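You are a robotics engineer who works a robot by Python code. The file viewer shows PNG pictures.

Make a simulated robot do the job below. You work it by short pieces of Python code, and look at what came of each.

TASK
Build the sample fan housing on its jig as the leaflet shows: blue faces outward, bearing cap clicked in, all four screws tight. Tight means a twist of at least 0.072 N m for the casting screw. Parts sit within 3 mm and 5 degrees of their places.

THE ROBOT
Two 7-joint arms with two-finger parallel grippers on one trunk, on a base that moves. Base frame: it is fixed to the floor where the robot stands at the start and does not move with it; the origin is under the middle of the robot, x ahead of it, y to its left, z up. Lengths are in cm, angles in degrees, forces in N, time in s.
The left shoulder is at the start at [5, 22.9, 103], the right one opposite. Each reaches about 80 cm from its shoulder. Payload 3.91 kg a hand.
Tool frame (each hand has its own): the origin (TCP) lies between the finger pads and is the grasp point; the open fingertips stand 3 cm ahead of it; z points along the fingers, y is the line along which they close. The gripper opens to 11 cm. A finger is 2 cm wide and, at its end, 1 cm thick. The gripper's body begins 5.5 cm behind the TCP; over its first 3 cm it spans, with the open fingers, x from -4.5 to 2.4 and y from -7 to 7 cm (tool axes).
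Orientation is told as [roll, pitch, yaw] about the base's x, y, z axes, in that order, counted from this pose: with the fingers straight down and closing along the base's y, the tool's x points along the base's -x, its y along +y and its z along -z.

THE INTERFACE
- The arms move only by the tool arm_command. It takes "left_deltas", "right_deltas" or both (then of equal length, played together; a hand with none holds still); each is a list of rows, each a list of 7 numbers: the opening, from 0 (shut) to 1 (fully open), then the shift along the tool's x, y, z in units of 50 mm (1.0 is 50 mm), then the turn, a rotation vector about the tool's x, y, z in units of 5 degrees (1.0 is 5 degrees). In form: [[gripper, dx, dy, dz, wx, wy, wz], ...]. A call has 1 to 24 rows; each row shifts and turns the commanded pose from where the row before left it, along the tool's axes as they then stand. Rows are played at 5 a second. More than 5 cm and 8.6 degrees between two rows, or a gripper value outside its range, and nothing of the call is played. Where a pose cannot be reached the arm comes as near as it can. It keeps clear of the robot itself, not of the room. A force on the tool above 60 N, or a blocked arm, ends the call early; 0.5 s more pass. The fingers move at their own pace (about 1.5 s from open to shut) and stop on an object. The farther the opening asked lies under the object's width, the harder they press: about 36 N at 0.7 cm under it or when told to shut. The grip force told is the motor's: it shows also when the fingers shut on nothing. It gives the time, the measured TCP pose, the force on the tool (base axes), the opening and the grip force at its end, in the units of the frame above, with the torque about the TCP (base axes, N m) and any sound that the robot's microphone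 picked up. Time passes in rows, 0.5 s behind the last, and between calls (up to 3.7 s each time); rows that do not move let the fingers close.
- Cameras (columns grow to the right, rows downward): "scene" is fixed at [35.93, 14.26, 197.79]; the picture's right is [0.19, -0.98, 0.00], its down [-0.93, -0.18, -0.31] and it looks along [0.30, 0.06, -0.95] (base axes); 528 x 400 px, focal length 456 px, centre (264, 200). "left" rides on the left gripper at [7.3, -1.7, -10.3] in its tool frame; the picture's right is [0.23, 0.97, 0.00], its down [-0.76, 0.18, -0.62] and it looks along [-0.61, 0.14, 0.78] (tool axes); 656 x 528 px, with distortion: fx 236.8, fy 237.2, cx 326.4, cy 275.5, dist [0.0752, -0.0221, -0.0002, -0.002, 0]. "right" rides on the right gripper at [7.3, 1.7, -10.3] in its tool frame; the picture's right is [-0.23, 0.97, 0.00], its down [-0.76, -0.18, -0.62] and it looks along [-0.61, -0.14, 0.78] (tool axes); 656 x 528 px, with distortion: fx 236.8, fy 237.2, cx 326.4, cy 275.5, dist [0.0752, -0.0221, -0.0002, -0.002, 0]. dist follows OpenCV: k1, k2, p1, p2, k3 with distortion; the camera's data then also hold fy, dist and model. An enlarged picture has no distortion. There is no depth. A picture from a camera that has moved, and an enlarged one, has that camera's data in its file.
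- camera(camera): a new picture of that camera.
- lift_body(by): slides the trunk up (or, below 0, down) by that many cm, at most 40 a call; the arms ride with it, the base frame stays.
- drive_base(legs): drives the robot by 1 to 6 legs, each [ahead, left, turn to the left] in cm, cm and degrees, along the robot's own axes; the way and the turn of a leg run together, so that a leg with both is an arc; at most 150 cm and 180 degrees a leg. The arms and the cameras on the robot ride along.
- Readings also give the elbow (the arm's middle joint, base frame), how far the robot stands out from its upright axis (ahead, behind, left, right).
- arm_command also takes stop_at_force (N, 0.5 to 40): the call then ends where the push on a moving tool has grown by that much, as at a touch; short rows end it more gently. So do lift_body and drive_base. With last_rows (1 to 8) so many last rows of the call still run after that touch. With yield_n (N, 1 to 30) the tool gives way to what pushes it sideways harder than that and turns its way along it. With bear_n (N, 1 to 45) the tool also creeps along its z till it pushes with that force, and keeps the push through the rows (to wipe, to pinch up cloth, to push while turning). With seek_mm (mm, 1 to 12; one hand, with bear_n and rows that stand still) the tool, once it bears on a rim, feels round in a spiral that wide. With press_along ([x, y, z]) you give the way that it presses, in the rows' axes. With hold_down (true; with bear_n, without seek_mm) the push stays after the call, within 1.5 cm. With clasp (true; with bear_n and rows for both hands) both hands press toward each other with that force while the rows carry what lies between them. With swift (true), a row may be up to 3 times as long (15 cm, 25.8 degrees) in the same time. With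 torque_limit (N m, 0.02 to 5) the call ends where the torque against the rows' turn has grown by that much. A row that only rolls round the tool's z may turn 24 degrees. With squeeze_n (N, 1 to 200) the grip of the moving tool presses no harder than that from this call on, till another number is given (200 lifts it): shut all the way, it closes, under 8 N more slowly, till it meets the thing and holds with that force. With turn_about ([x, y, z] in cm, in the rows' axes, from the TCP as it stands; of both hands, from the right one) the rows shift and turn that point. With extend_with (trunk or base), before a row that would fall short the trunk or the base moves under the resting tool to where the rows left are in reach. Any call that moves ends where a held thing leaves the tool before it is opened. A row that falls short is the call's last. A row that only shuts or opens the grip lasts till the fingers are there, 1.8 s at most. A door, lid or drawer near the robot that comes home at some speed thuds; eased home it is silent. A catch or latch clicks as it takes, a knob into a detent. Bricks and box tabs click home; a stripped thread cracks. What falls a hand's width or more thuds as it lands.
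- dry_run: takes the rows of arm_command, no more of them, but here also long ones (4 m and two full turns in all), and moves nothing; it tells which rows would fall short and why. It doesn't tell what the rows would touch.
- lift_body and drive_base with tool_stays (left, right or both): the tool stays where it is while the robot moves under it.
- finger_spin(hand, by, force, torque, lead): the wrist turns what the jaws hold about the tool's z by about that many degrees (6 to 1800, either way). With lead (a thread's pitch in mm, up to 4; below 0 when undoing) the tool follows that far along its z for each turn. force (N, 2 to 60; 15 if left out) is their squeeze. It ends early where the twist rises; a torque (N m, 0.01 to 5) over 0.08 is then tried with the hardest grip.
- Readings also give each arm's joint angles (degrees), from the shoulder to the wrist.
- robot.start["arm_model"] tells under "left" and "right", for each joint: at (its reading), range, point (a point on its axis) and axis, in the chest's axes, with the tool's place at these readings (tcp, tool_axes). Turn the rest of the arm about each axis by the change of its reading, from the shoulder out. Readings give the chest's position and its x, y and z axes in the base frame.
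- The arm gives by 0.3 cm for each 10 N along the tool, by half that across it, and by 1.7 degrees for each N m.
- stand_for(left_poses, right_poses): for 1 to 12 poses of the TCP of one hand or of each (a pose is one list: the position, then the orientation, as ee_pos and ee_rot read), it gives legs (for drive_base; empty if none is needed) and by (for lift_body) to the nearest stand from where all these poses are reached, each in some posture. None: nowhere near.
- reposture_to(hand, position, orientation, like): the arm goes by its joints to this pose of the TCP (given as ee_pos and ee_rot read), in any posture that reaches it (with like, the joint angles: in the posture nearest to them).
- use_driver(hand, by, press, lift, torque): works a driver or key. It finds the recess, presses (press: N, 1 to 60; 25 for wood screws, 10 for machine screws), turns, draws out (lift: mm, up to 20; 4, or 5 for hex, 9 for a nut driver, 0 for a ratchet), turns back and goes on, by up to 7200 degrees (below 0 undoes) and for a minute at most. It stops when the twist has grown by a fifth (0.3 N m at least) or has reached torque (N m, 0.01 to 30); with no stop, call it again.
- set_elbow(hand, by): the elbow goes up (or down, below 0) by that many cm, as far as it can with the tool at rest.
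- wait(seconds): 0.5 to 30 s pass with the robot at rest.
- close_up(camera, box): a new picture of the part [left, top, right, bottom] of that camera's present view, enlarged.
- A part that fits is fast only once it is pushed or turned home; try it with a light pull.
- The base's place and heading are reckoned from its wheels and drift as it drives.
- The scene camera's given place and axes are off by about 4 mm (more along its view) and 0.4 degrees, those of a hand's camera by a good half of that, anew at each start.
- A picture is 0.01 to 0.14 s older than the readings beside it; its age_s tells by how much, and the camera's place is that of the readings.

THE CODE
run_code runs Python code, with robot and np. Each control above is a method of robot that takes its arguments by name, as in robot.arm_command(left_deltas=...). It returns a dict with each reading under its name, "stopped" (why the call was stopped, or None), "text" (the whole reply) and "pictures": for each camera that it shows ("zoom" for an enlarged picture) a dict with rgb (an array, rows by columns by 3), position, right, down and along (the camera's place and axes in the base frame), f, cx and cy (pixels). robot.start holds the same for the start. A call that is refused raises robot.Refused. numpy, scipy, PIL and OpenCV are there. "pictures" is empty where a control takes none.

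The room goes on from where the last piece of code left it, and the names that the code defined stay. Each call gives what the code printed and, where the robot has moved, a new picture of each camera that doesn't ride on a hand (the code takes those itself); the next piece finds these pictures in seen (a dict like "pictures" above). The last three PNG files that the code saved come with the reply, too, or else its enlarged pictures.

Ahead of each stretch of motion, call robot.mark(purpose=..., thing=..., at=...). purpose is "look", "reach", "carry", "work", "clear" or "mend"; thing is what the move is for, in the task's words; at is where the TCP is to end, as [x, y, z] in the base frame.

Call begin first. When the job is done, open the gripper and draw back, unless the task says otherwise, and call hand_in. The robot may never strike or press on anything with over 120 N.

Request:
begin()

```text
The code runs in /workdir/runs/start0.
clock: 0.0
left_ee_pos: [38.03, 25.92, 107.08]
left_ee_rot: [0.0, 0.0, 0.0]
left_force: [0.7, 1.2, -0.4]
left_ft_torque: [0.0, 0.02, 0.01]
left_width: 11.01
left_grip_force: 0.1
left_joint angles: [-17.5, 136.6, 38.6, 104.7, 135.6, -89.6, 37.8]
left_elbow: [13.55, 43.35, 124.72]
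right_ee_pos: [41.11, -6.52, 106.33]
right_ee_rot: [0.0, -0.1, 0.0]
right_force: [-1.0, 0.0, -1.0]
right_ft_torque: [-0.01, 0.01, -0.04]
right_width: 10.99
right_grip_force: 0.1
right_joint angles: [106.4, 21.2, -69.5, 91.3, -72.4, 115.2, -103.1]
right_elbow: [33.14, -32.14, 112.34]
trunk travel left (down, up): [-25.0, 25.3]
robot x, y, heading: [0.42, -0.07, -0.1]
stands out: [45.6, 29.5, 50.8, 39.1]
chest position: [0.01, -0.0, 102.96]
chest axes: [[1.0, 0.0, 0.0], [0.0, 1.0, 0.0], [0.0, 0.0, 1.0]]
at 0 s; pictures: scene
```

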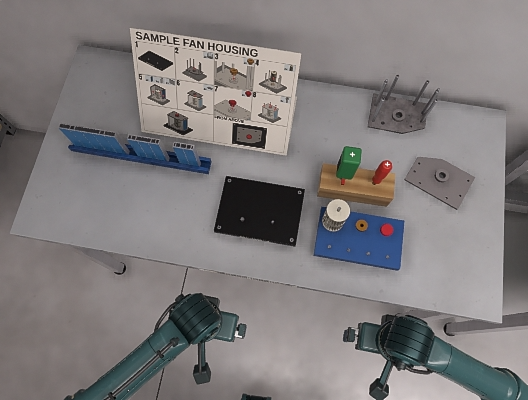

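```python
from PIL import Image
def save(p,name): Image.fromarray(p['rgb']).save(name)
r=robot.close_up(camera="scene",box=[120,20,310,165]); print(r['text']); p=r['pictures']['zoom']; print({k:v for k,v in p.items() if k!='rgb'}, p['rgb'].shape); save(p,'a.png')
r=robot.close_up(camera="scene",box=[130,35,220,100]); save(r['pictures']['zoom'],'b.png')
r=robot.close_up(camera="scene",box=[210,45,300,110]); save(r['pictures']['zoom'],'c.png')
print(robot.start.keys()); print(robot.start['arm_model'])
```

```text
2.76 times; it has an f, cx and cy of its own
{'position': array([ 35.93,  14.26, 197.79]), 'right': array([ 0.1892, -0.9819,  0.    ]), 'down': array([-0.934 , -0.18  , -0.3086]), 'along': array([ 0.303 ,  0.0584, -0.9512]), 'f': 1257.0, 'cx': 399.2, 'cy': 496.6, 'age_s': 0.09} (400, 528, 3)
dict_keys(['stopped', 'text', 'clock', 'left_ee_pos', 'left_ee_rot', 'left_force', 'left_ft_torque', 'left_width', 'left_grip_force', 'left_joint angles', 'left_elbow', 'right_ee_pos', 'right_ee_rot', 'right_force', 'right_ft_torque', 'right_width', 'right_grip_force', 'right_joint angles', 'right_elbow', 'trunk travel left (down, up)', 'robot x, y, heading', 'stands out', 'chest position', 'chest axes', 'pictures', 'arm_model'])
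{'left': {'at': [-17.46, 136.61, 38.59, 104.69, 135.61, -89.58, 37.75], 'range': [[-66.0, 170.0], [-23.0, 147.0], [-147.0, 147.0], [2.0, 144.0], [-164.0, 164.0], [-115.0, 115.0], [-172.0, 172.0]], 'point': [[5.0, 16.46, 0.0], [5.0, 22.9, 0.0], [7.03, 29.29, 6.45], [13.51, 43.29, 21.84], [21.96, 38.51, 23.2], [38.08, 26.01, 23.05], [38.08, 26.01, 17.55]], 'axis': [[0.0, -1.0, 0.0], [0.9539, 0.0, -0.3], [-0.218, -0.687, -0.6932], [0.4339, 0.568, -0.6994], [-0.7903, 0.6126, 0.0072], [-0.6127, -0.7903, -0.0002], [-0.0002, -0.0001, 1.0]], 'slides': [False, False, False, False, False, False, False], 'tcp': [38.09, 26.01, 4.05], 'tool_axes': [[-1.0, 0.0005, -0.0002], [0.0005, 1.0, 0.0001], [0.0002, 0.0001, -1.0]]}, 'right': {'at': [106.43, 21.15, -69.52, 91.3, -72.41, 115.16, -103.09], 'range': [[-66.0, 170.0], [-23.0, 147.0], [-147.0, 147.0], [2.0, 144.0], [-164.0, 164.0], [-115.0, 115.0], [-172.0, 172.0]], 'point': [[5.0, -16.46, 0.0], [5.0, -22.9, 0.0], [13.32, -26.26, 2.45], [33.18, -32.34, 9.04], [36.95, -24.56, 13.67], [41.13, -6.57, 22.34], [41.13, -6.57, 16.84]], 'axis': [[0.0, -1.0, 0.0], [0.2829, 0.0, -0.9591], [0.8945, -0.3609, 0.2638], [-0.3861, -0.3264, 0.8628], [0.2049, 0.8816, 0.4252], [-0.974, 0.2264, 0.0], [0.0, 0.0, -1.0]], 'slides': [False, False, False, False, False, False, False], 'tcp': [41.13, -6.57, 3.34], 'tool_axes': [[-1.0, -0.0001, 0.0], [-0.0001, 1.0, 0.0], [0.0, 0.0, -1.0]]}}
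at 0 s; pictures: a.png, b.png, c.png
```

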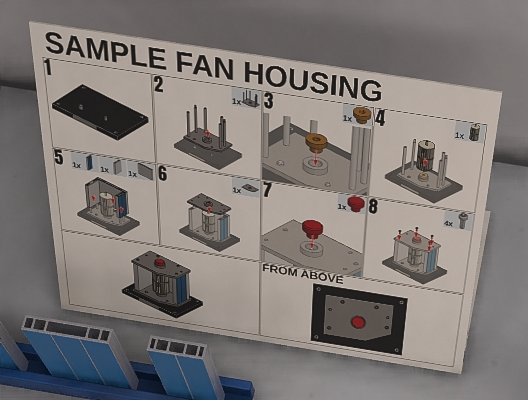

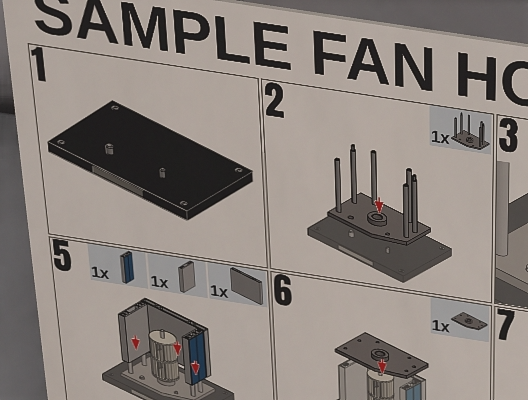

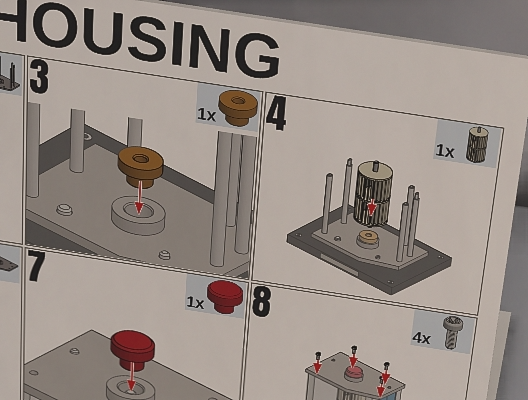

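```python
def cu(box,name,cam='scene',up=2):
    r=robot.close_up(camera=cam,box=box); p=r['pictures']['zoom']
    im=Image.fromarray(p['rgb']); 
    if up!=1: im=im.resize((im.width*up,im.height*up),Image.BICUBIC)
    im.save(name); return p
p=cu([132,70,182,112],'a.png')
p=cu([170,75,220,117],'b.png')
p=cu([170,42,220,84],'c.png')
```

```text
at 0 s; pictures: a.png, b.png, c.png
```

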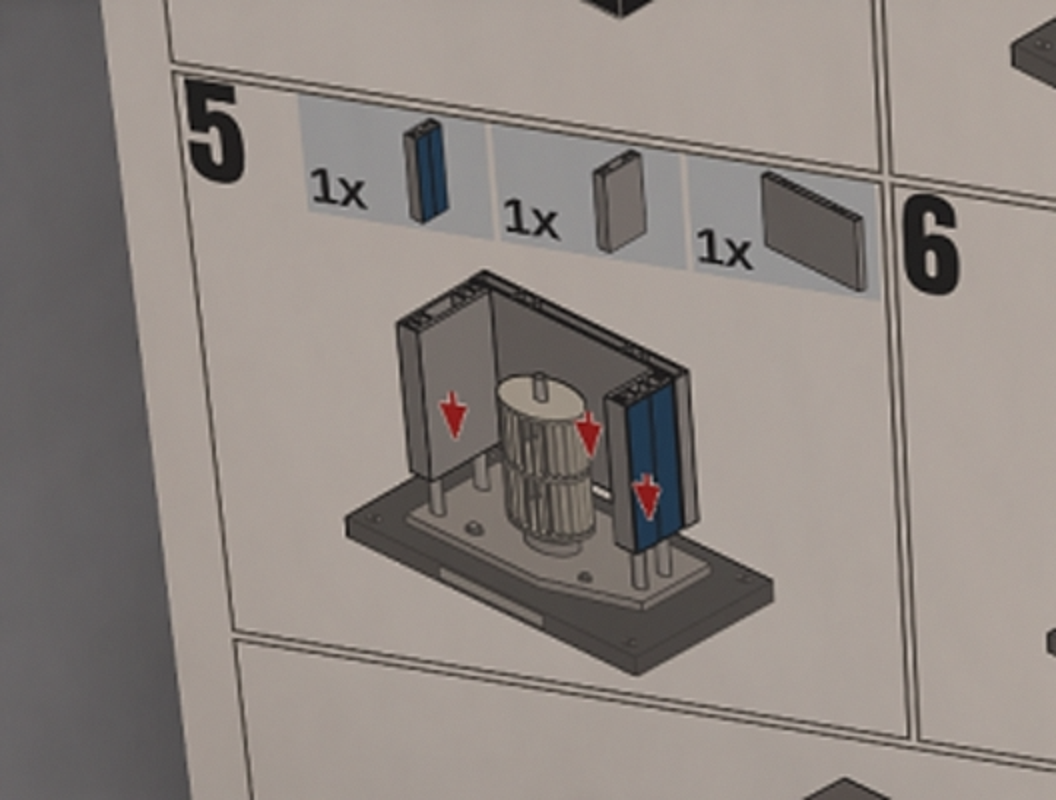

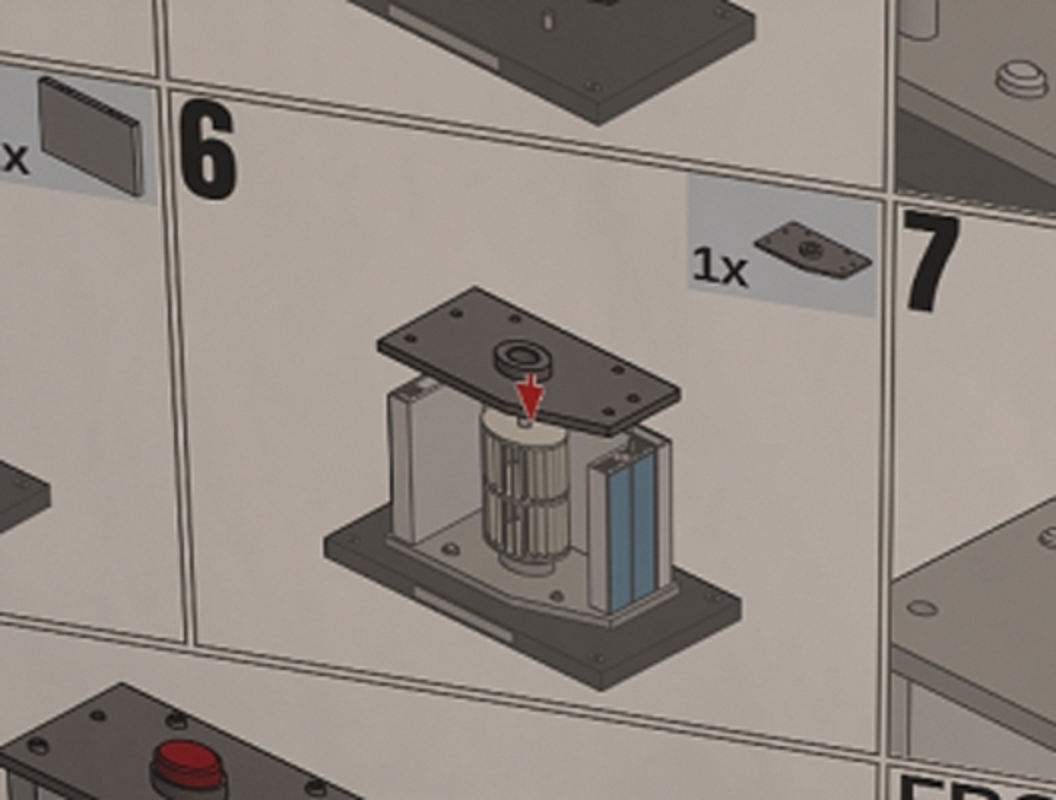

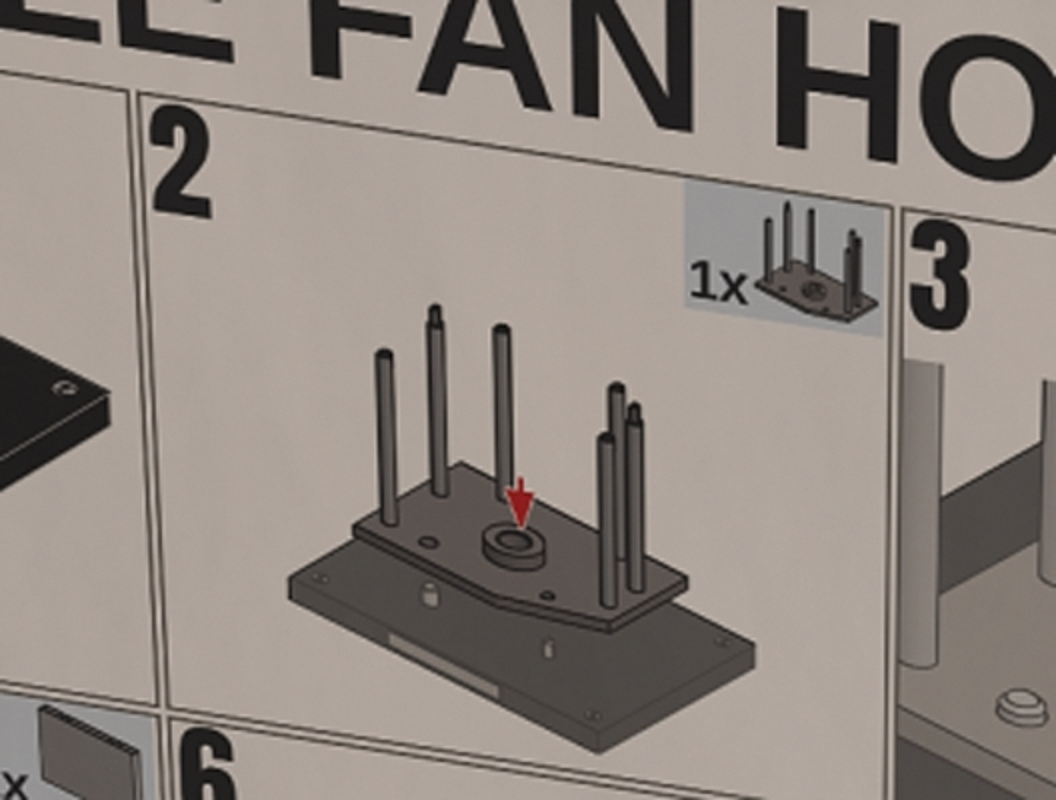

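```python
p=cu([208,84,294,130],'a.png')
p=cu([150,102,205,142],'b.png')
p=cu([218,112,278,157],'c.png')
```

```text
at 0 s; pictures: a.png, b.png, c.png
```

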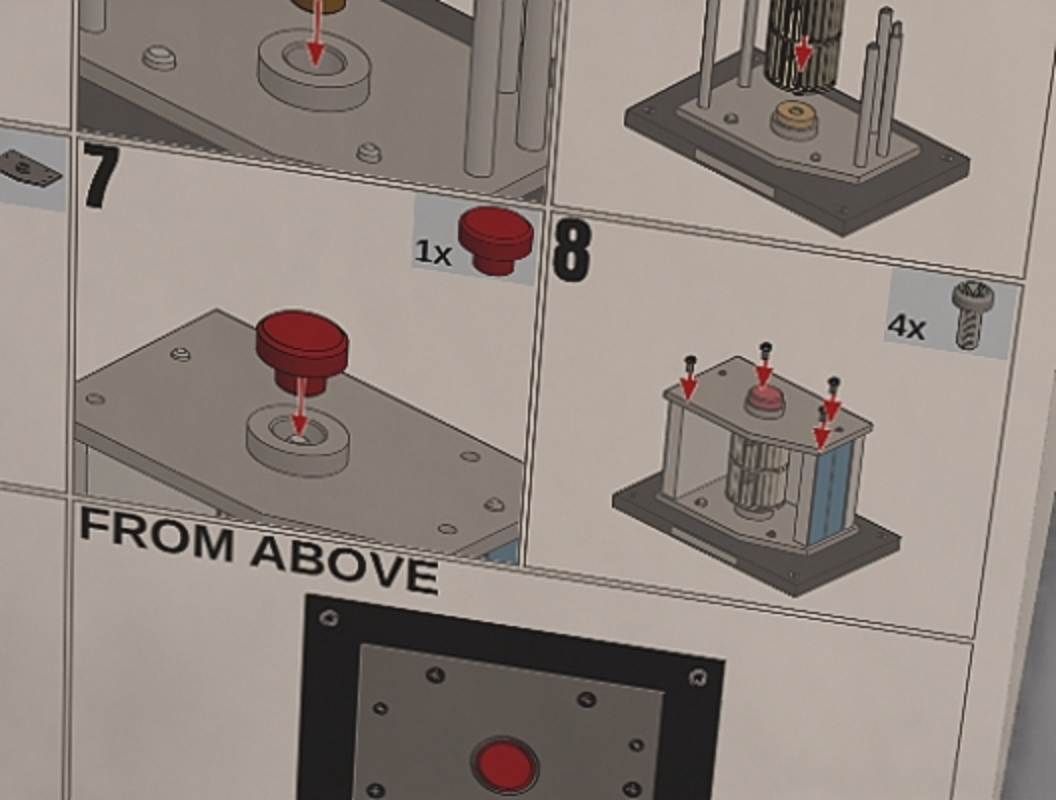

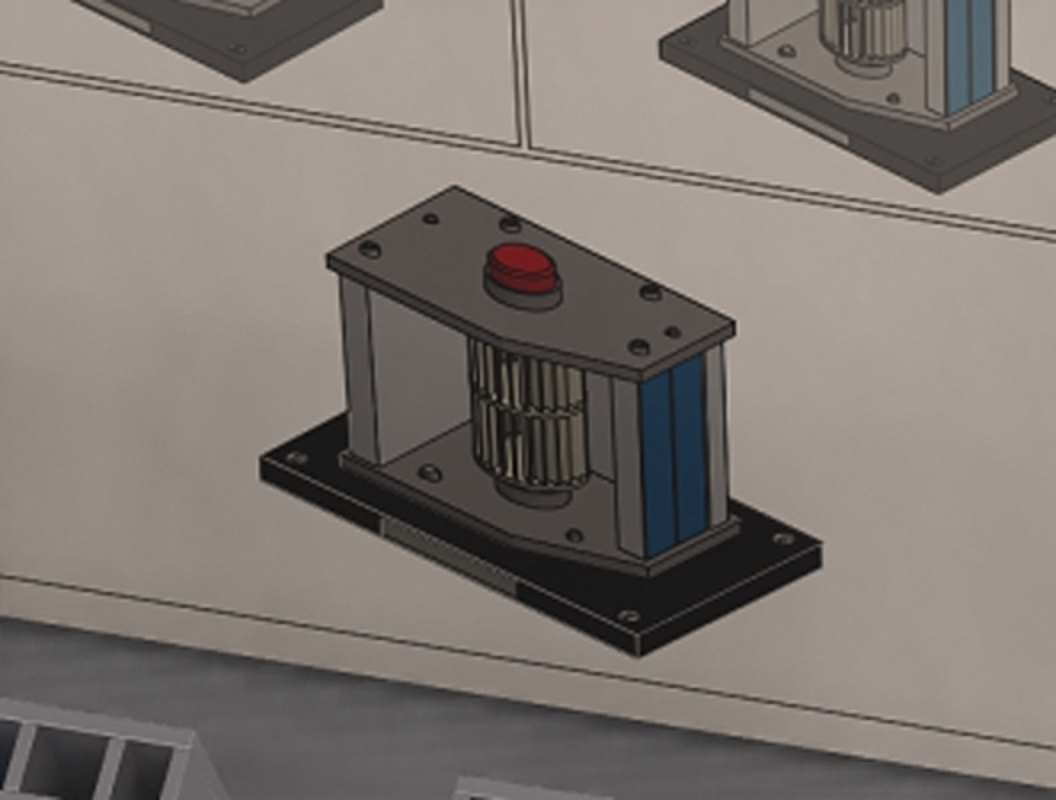

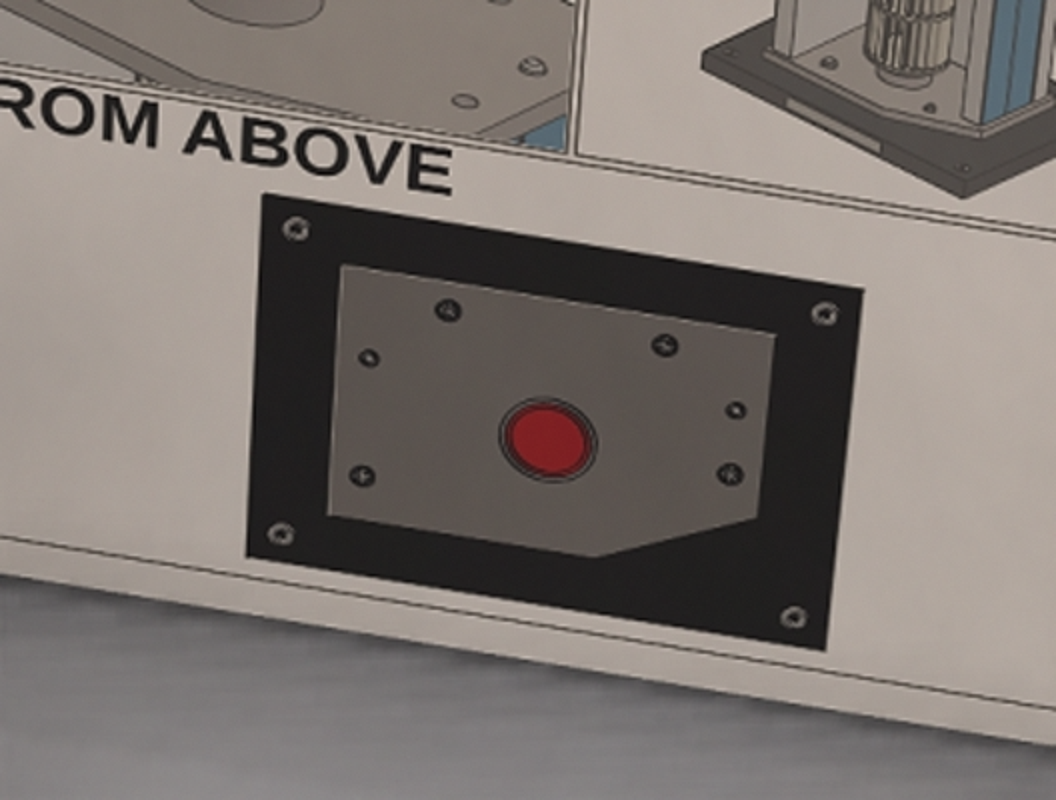

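```python
p=cu([355,65,450,140],'a.png')
p=cu([400,145,485,215],'b.png')
p=cu([308,190,410,275],'c.png')
```

```text
at 0 s; pictures: a.png, b.png, c.png
```

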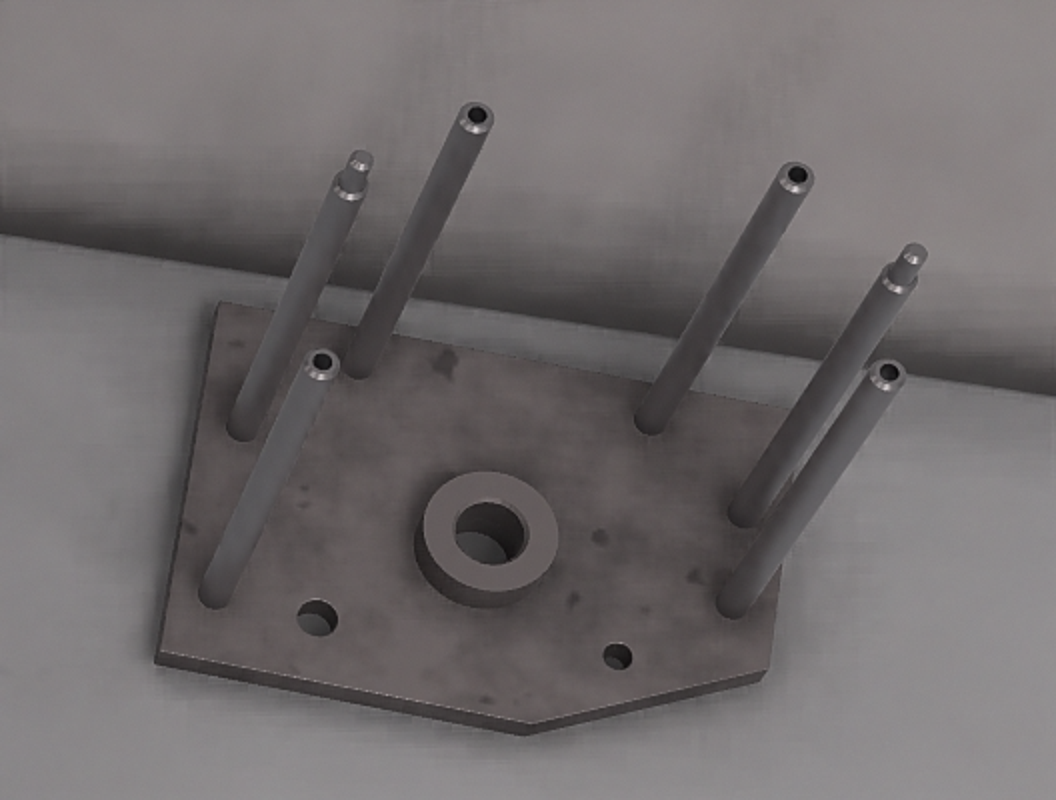

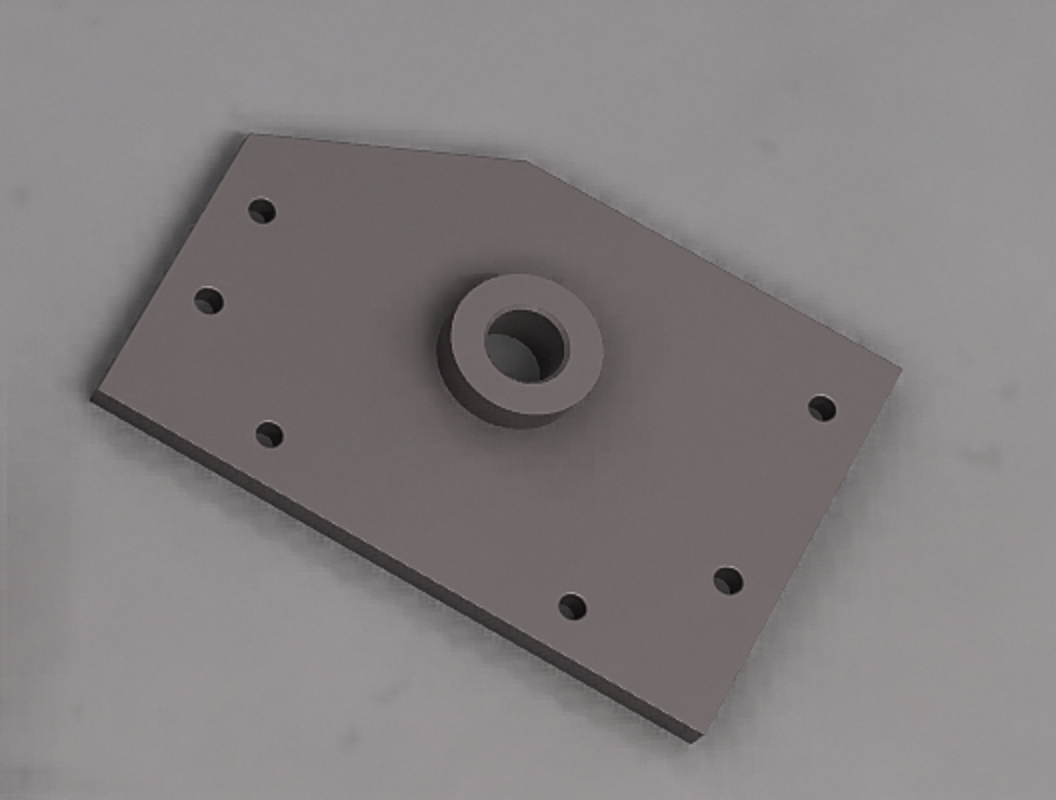

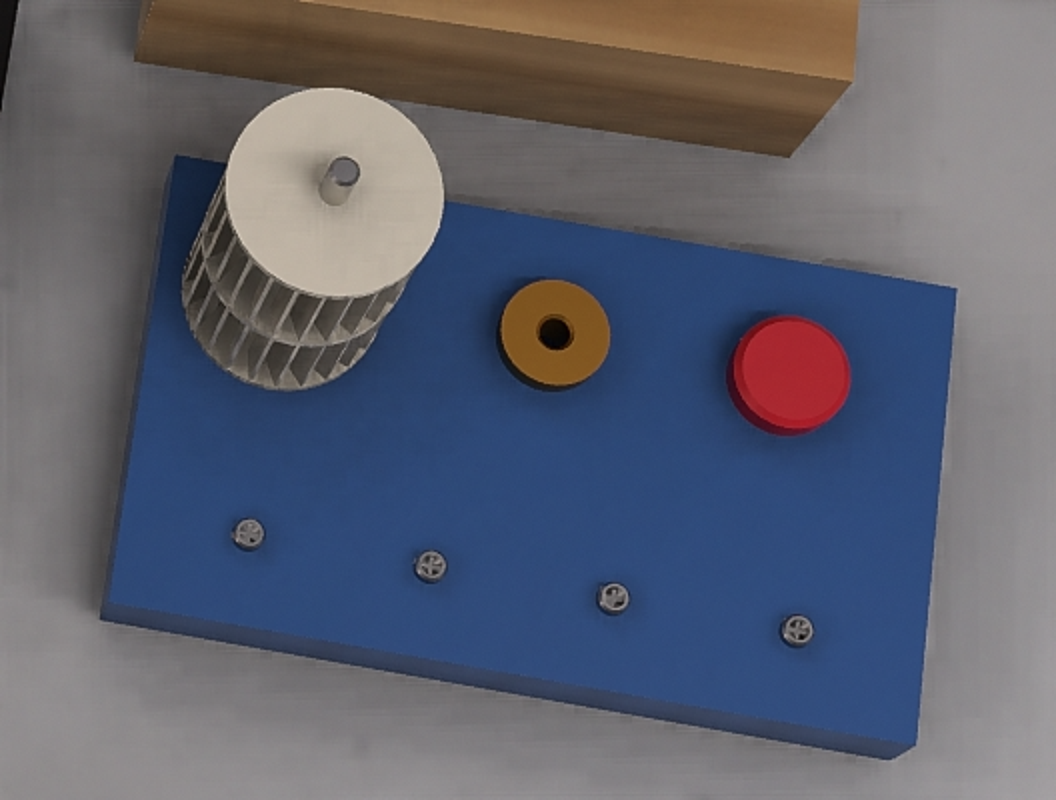

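```python
p=cu([208,170,312,252],'a.png')
p=cu([312,138,402,210],'b.png')
p=cu([50,100,220,195],'c.png')
```

```text
at 0 s; pictures: a.png, b.png, c.png
```

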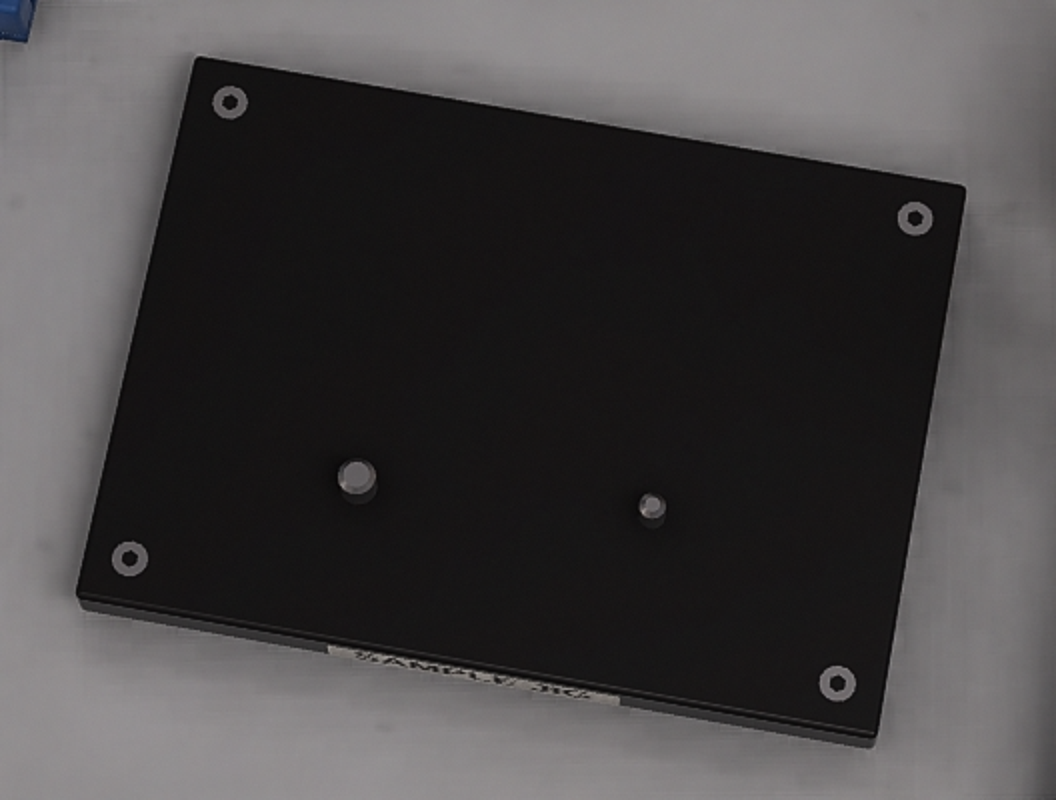

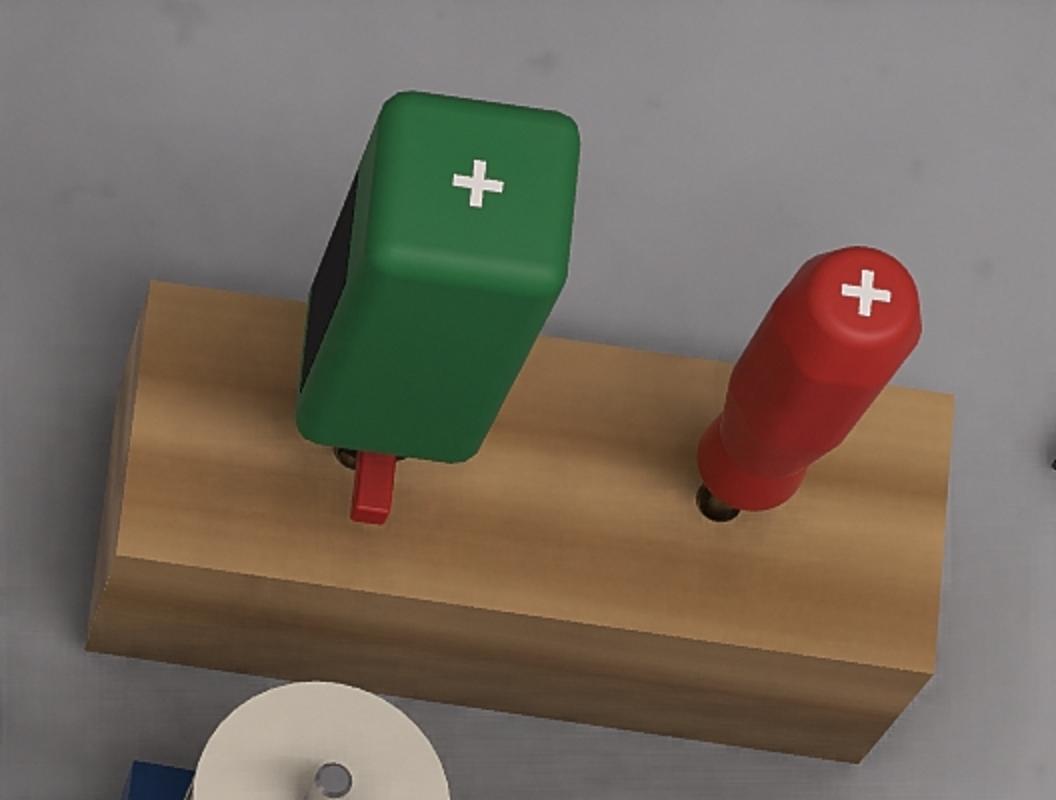

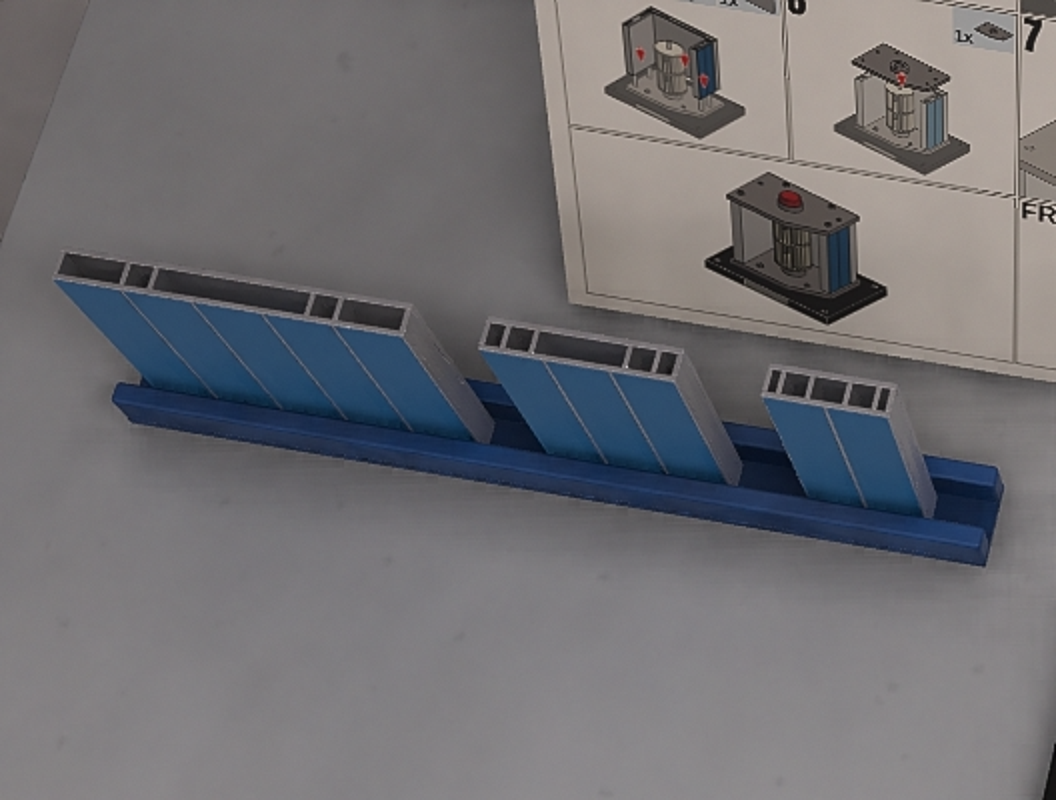

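```python
r=robot.camera(camera='left'); L0=r['pictures']['left']; save(L0,'a.png'); print({k:v for k,v in L0.items() if k!='rgb'})
r=robot.camera(camera='right'); R0=r['pictures']['right']; save(R0,'b.png'); print({k:v for k,v in R0.items() if k!='rgb'})
r=robot.camera(camera='scene'); S0=r['pictures']['scene']; Image.fromarray(S0['rgb']).resize((1056,800),Image.BICUBIC).save('c.png'); print({k:v for k,v in S0.items() if k!='rgb'})
```

```text
{'position': array([ 30.91,  24.28, 117.38]), 'right': array([-0.226 ,  0.9742,  0.0012]), 'down': array([0.762 , 0.1759, 0.6232]), 'along': array([ 0.6069,  0.1418, -0.7821]), 'f': 236.8, 'cx': 326.4, 'cy': 275.5, 'fy': 237.2, 'dist': array([ 0.0752, -0.0221, -0.0002, -0.002 ,  0.    ]), 'model': 'radial', 'age_s': 0.093}
{'position': array([ 33.67,  -4.82, 116.78]), 'right': array([2.272e-01, 9.739e-01, 6.000e-04]), 'down': array([ 0.7615, -0.1781,  0.6233]), 'along': array([ 0.607 , -0.1411, -0.782 ]), 'f': 236.8, 'cx': 326.4, 'cy': 275.5, 'fy': 237.2, 'dist': array([ 0.0752, -0.0221, -0.0002, -0.002 ,  0.    ]), 'model': 'radial', 'age_s': 0.077}
{'position': array([ 35.93,  14.26, 197.79]), 'right': array([ 0.1892, -0.9819,  0.    ]), 'down': array([-0.934 , -0.18  , -0.3086]), 'along': array([ 0.303 ,  0.0584, -0.9512]), 'f': 455.7, 'cx': 264.0, 'cy': 200.0, 'age_s': 0.09}
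at 0 s; pictures: a.png, b.png, c.png
```

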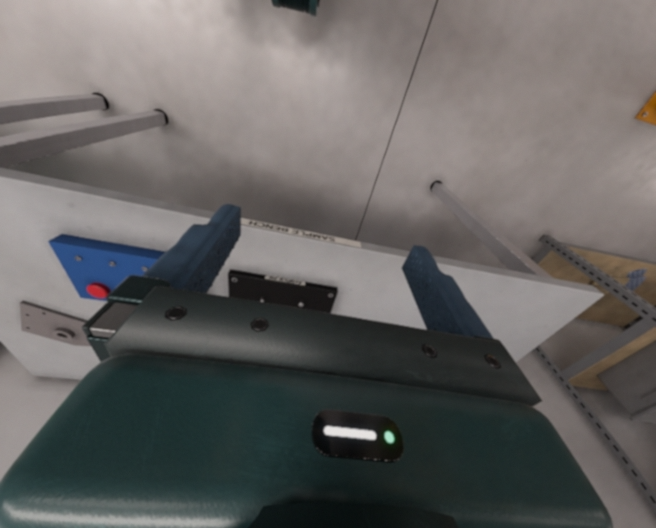

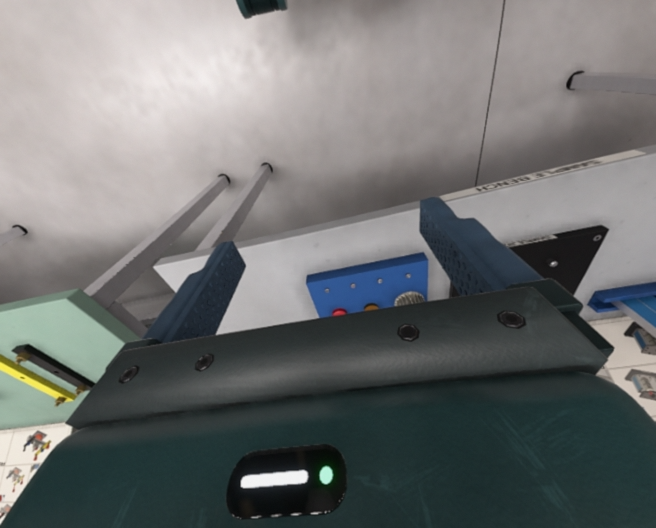

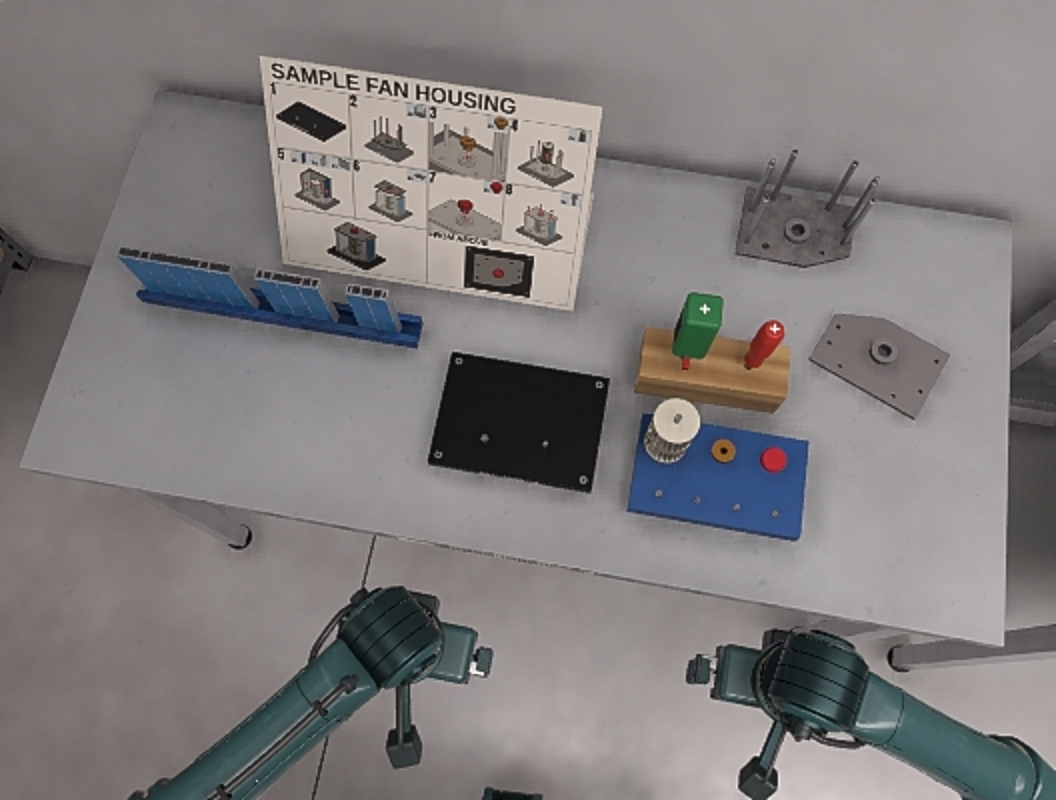

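```python
import cv2
from scipy.spatial.transform import Rotation as Rot
def ray(p,u,v):
    if 'dist' in p and p.get('dist') is not None:
        K=np.array([[p['f'],0,p['cx']],[0,p.get('fy',p['f']),p['cy']],[0,0,1]])
        x,y=cv2.undistortPoints(np.array([[[u,v]]],float),K,np.array(p['dist']))[0,0]
    else:
        x=(u-p['cx'])/p['f']; y=(v-p['cy'])/p.get('fy',p['f'])
    d=p['along']+x*p['right']+y*p['down']
    return np.array(p['position'],float), d/np.linalg.norm(d)
def onz(p,u,v,z):
    o,d=ray(p,u,v); return o+d*(z-o[2])/d[2]
def proj(p,P):
    d=np.array(P,float)-p['position']; x=d@p['right']/(d@p['along']); y=d@p['down']/(d@p['along'])
    if 'dist' in p and p.get('dist') is not None:
        k1,k2,p1,p2,k3=p['dist']; r2=x*x+y*y; s=1+k1*r2+k2*r2*r2+k3*r2**3
        x,y=x*s+2*p1*x*y+p2*(r2+2*x*x), y*s+p1*(r2+2*y*y)+2*p2*x*y
    return np.array([p['cx']+p['f']*x,p['cy']+p.get('fy',p['f'])*y])
def tri(obs):
    A=np.zeros((3,3));b=np.zeros(3);rs=[]
    for p,u,v in obs:
        o,d=ray(p,u,v); M=np.eye(3)-np.outer(d,d); A+=M;b+=M@o; rs.append((o,M))
    X=np.linalg.solve(A,b); return X,[round(float(np.linalg.norm(M@(X-o))),3) for o,M in rs]
np.set_printoptions(precision=3,suppress=True)
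RZ1=cu([295,235,435,335],'a.png','right')
RZ2=cu([490,205,620,305],'b.png','right')
LZ1=cu([220,245,345,335],'c.png','left')
print({k:v for k,v in RZ1.items() if k!='rgb'},RZ1['rgb'].shape)
```

```text
{'position': array([ 33.67,  -4.82, 116.78]), 'right': array([0.227, 0.974, 0.001]), 'down': array([ 0.761, -0.178,  0.623]), 'along': array([ 0.607, -0.141, -0.782]), 'f': 1120.5, 'cx': 148.1, 'cy': 219.1, 'age_s': 0.077} (527, 656, 3)
at 0 s; pictures: a.png, b.png, c.png
```

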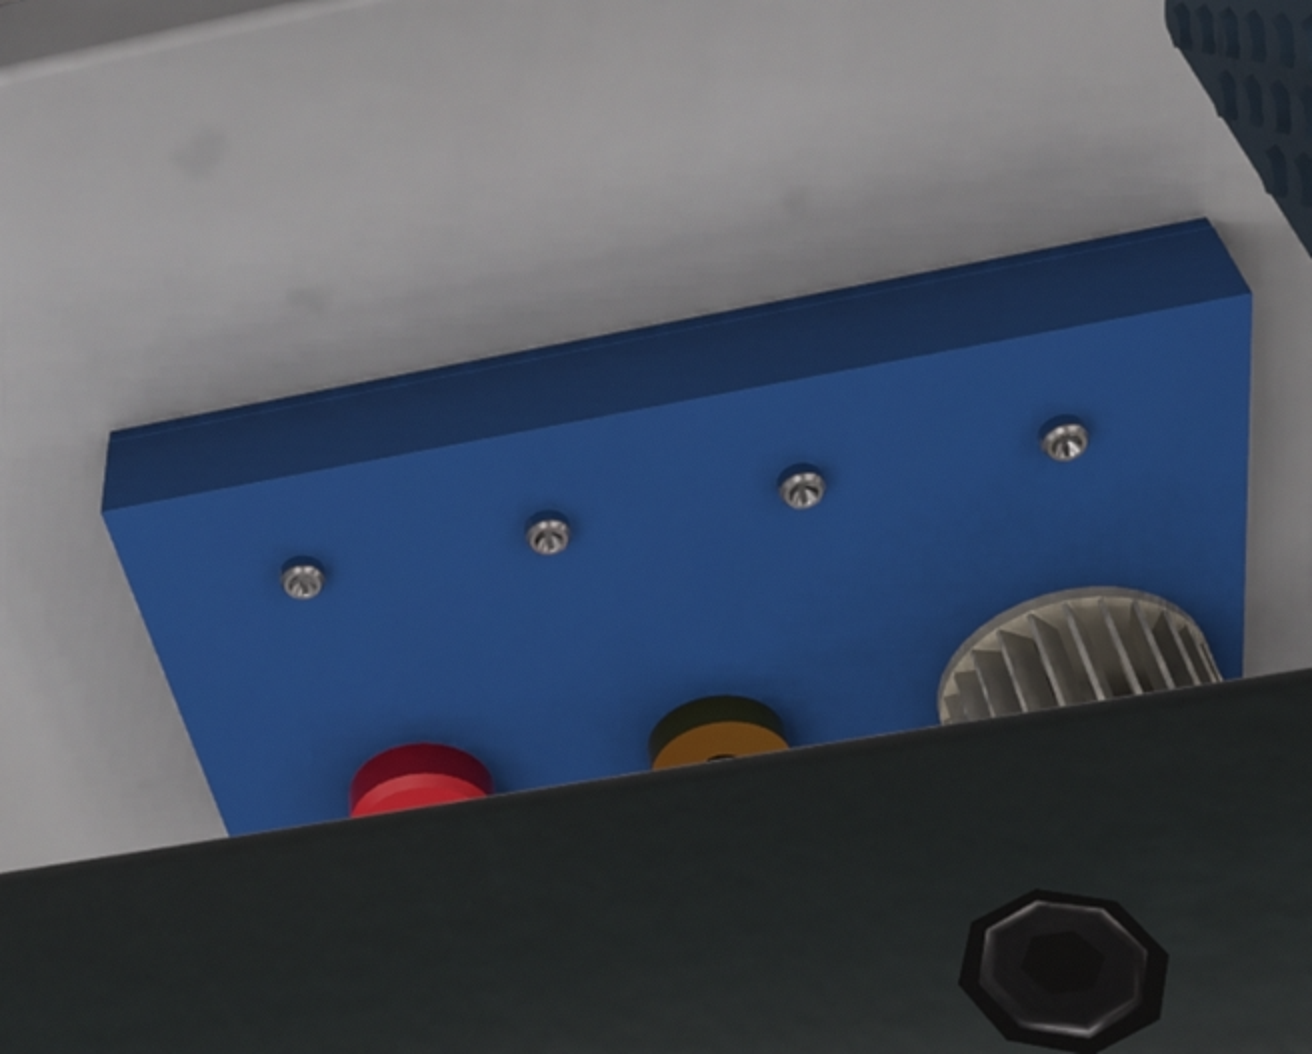

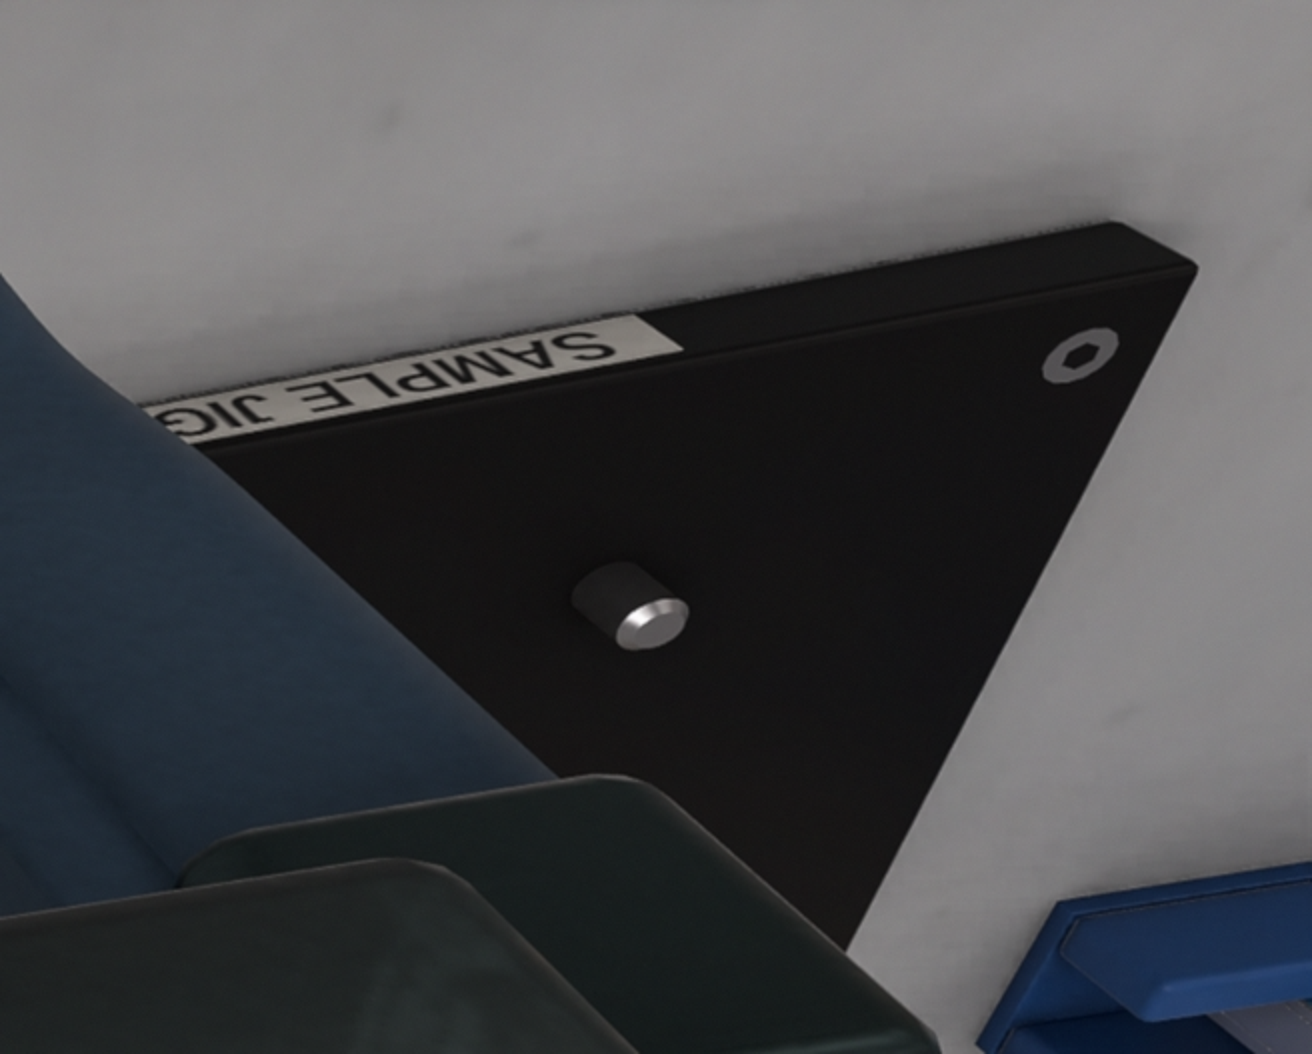

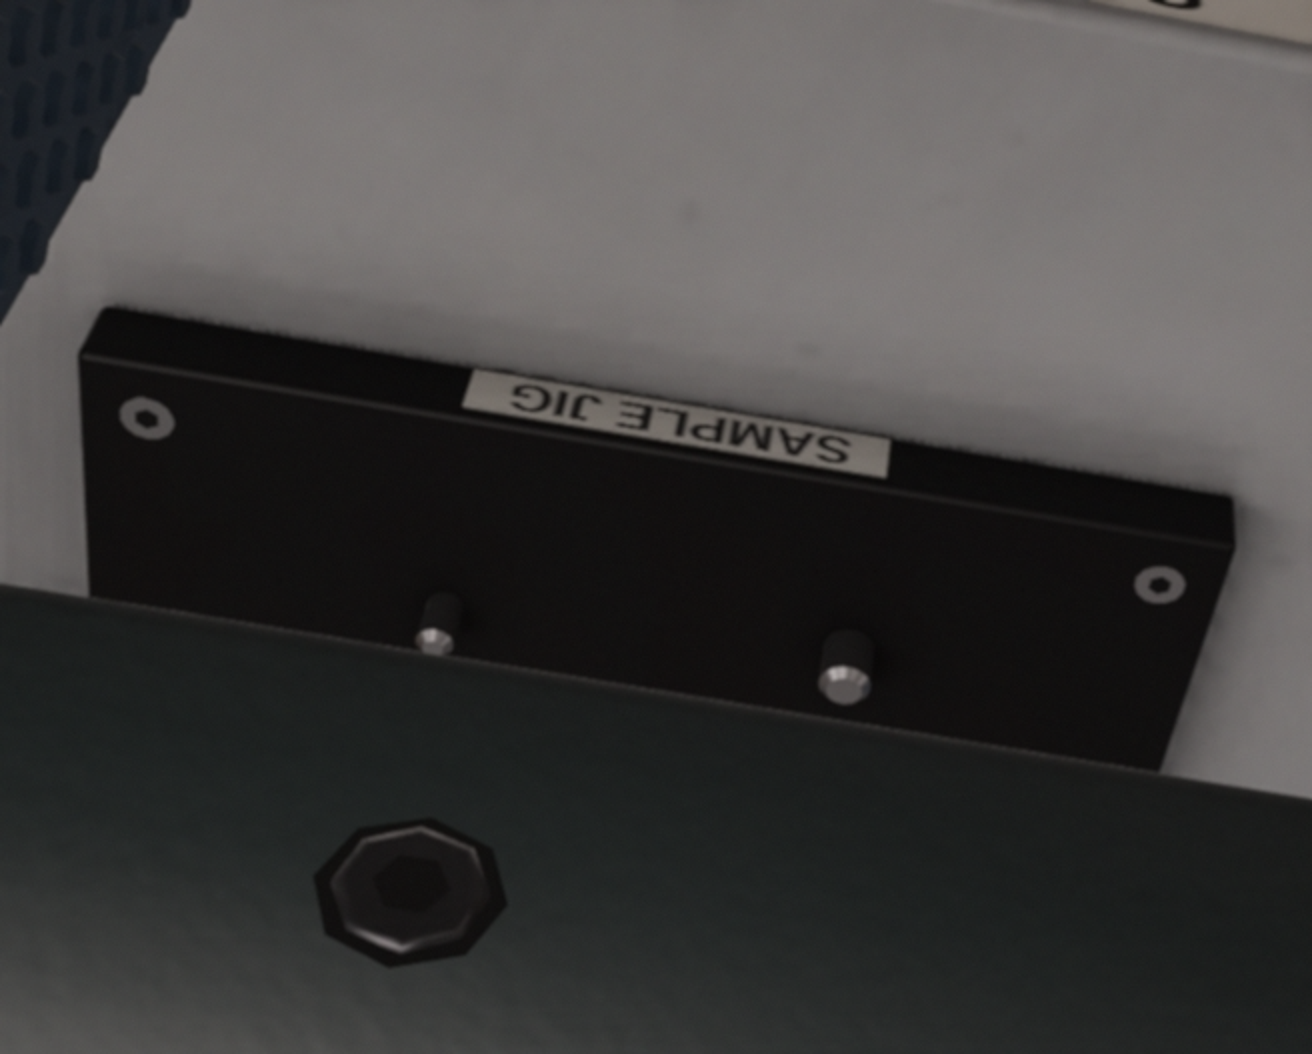

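```python
def zoom(box,cam='scene'): return robot.close_up(camera=cam,box=box)['pictures']['zoom']
Sbase=zoom([355,65,450,140]); Stop=zoom([400,145,485,215]); Stray=zoom([308,190,410,275]); Sjig=zoom([208,170,312,252]); Sdrv=zoom([312,138,402,210]); Swall=zoom([50,100,220,195])
def T(*obs): return tri([(p,u/2,v/2) for p,u,v in obs])
print('jig FL screw',T((Sjig,130,559),(RZ2,1080,356),(LZ1,1160,585)))
print('jig FR screw',T((Sjig,838,684),(LZ1,147,418)))
print('big pin',T((Sjig,357,475),(RZ2,654,630),(LZ1,844,689)))
print('big pin LR',T((RZ2,654,630),(LZ1,844,689)))
print('small pin',T((Sjig,652,504),(LZ1,434,646)))
for a,b in [((249,534),(1066,445)),((431,565),(803,492)),((614,598),(549,539)),((797,630),(303,584))]:
    print('screw',T((Stray,*a),(RZ1,*b)))
print('tray FL top',T((Stray,105,603),(RZ1,1252,294)))
print('tray FR top',T((Stray,917,744),(RZ1,103,513)))
print('tray FL bot',T((Stray,101,619),(RZ1,1207,218)))
print('tray FR bot',T((Stray,890,759),(RZ1,111,432)))
LZ2=cu([10,215,170,355],'a.png','left')
RZ3=cu([575,265,656,335],'b.png','right')
```

```text
jig FL screw (array([62.825, 32.068, 82.509]), [0.721, 0.213, 0.545])
jig FR screw (array([63.947, 12.842, 80.969]), [0.704, 0.704])
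big pin (array([66.109, 26.579, 83.353]), [0.776, 0.216, 0.583])
big pin LR (array([66.434, 27.188, 82.945]), [0.011, 0.011])
small pin (array([67.431, 18.632, 82.356]), [0.677, 0.677])
screw (array([62.848,  2.948, 83.983]), [0.424, 0.424])
screw (array([63.032, -1.984, 83.766]), [0.434, 0.434])
screw (array([63.165, -6.955, 83.632]), [0.425, 0.425])
screw (array([ 63.35 , -11.961,  83.411]), [0.395, 0.395])
tray FL top (array([60.288,  6.391, 83.724]), [0.384, 0.384])
tray FR top (array([ 61.061, -15.565,  82.822]), [0.422, 0.422])
tray FL bot (array([60.304,  6.31 , 81.275]), [0.458, 0.458])
tray FR bot (array([ 61.069, -15.568,  80.216]), [0.418, 0.418])
at 0 s; pictures: a.png, b.png
```

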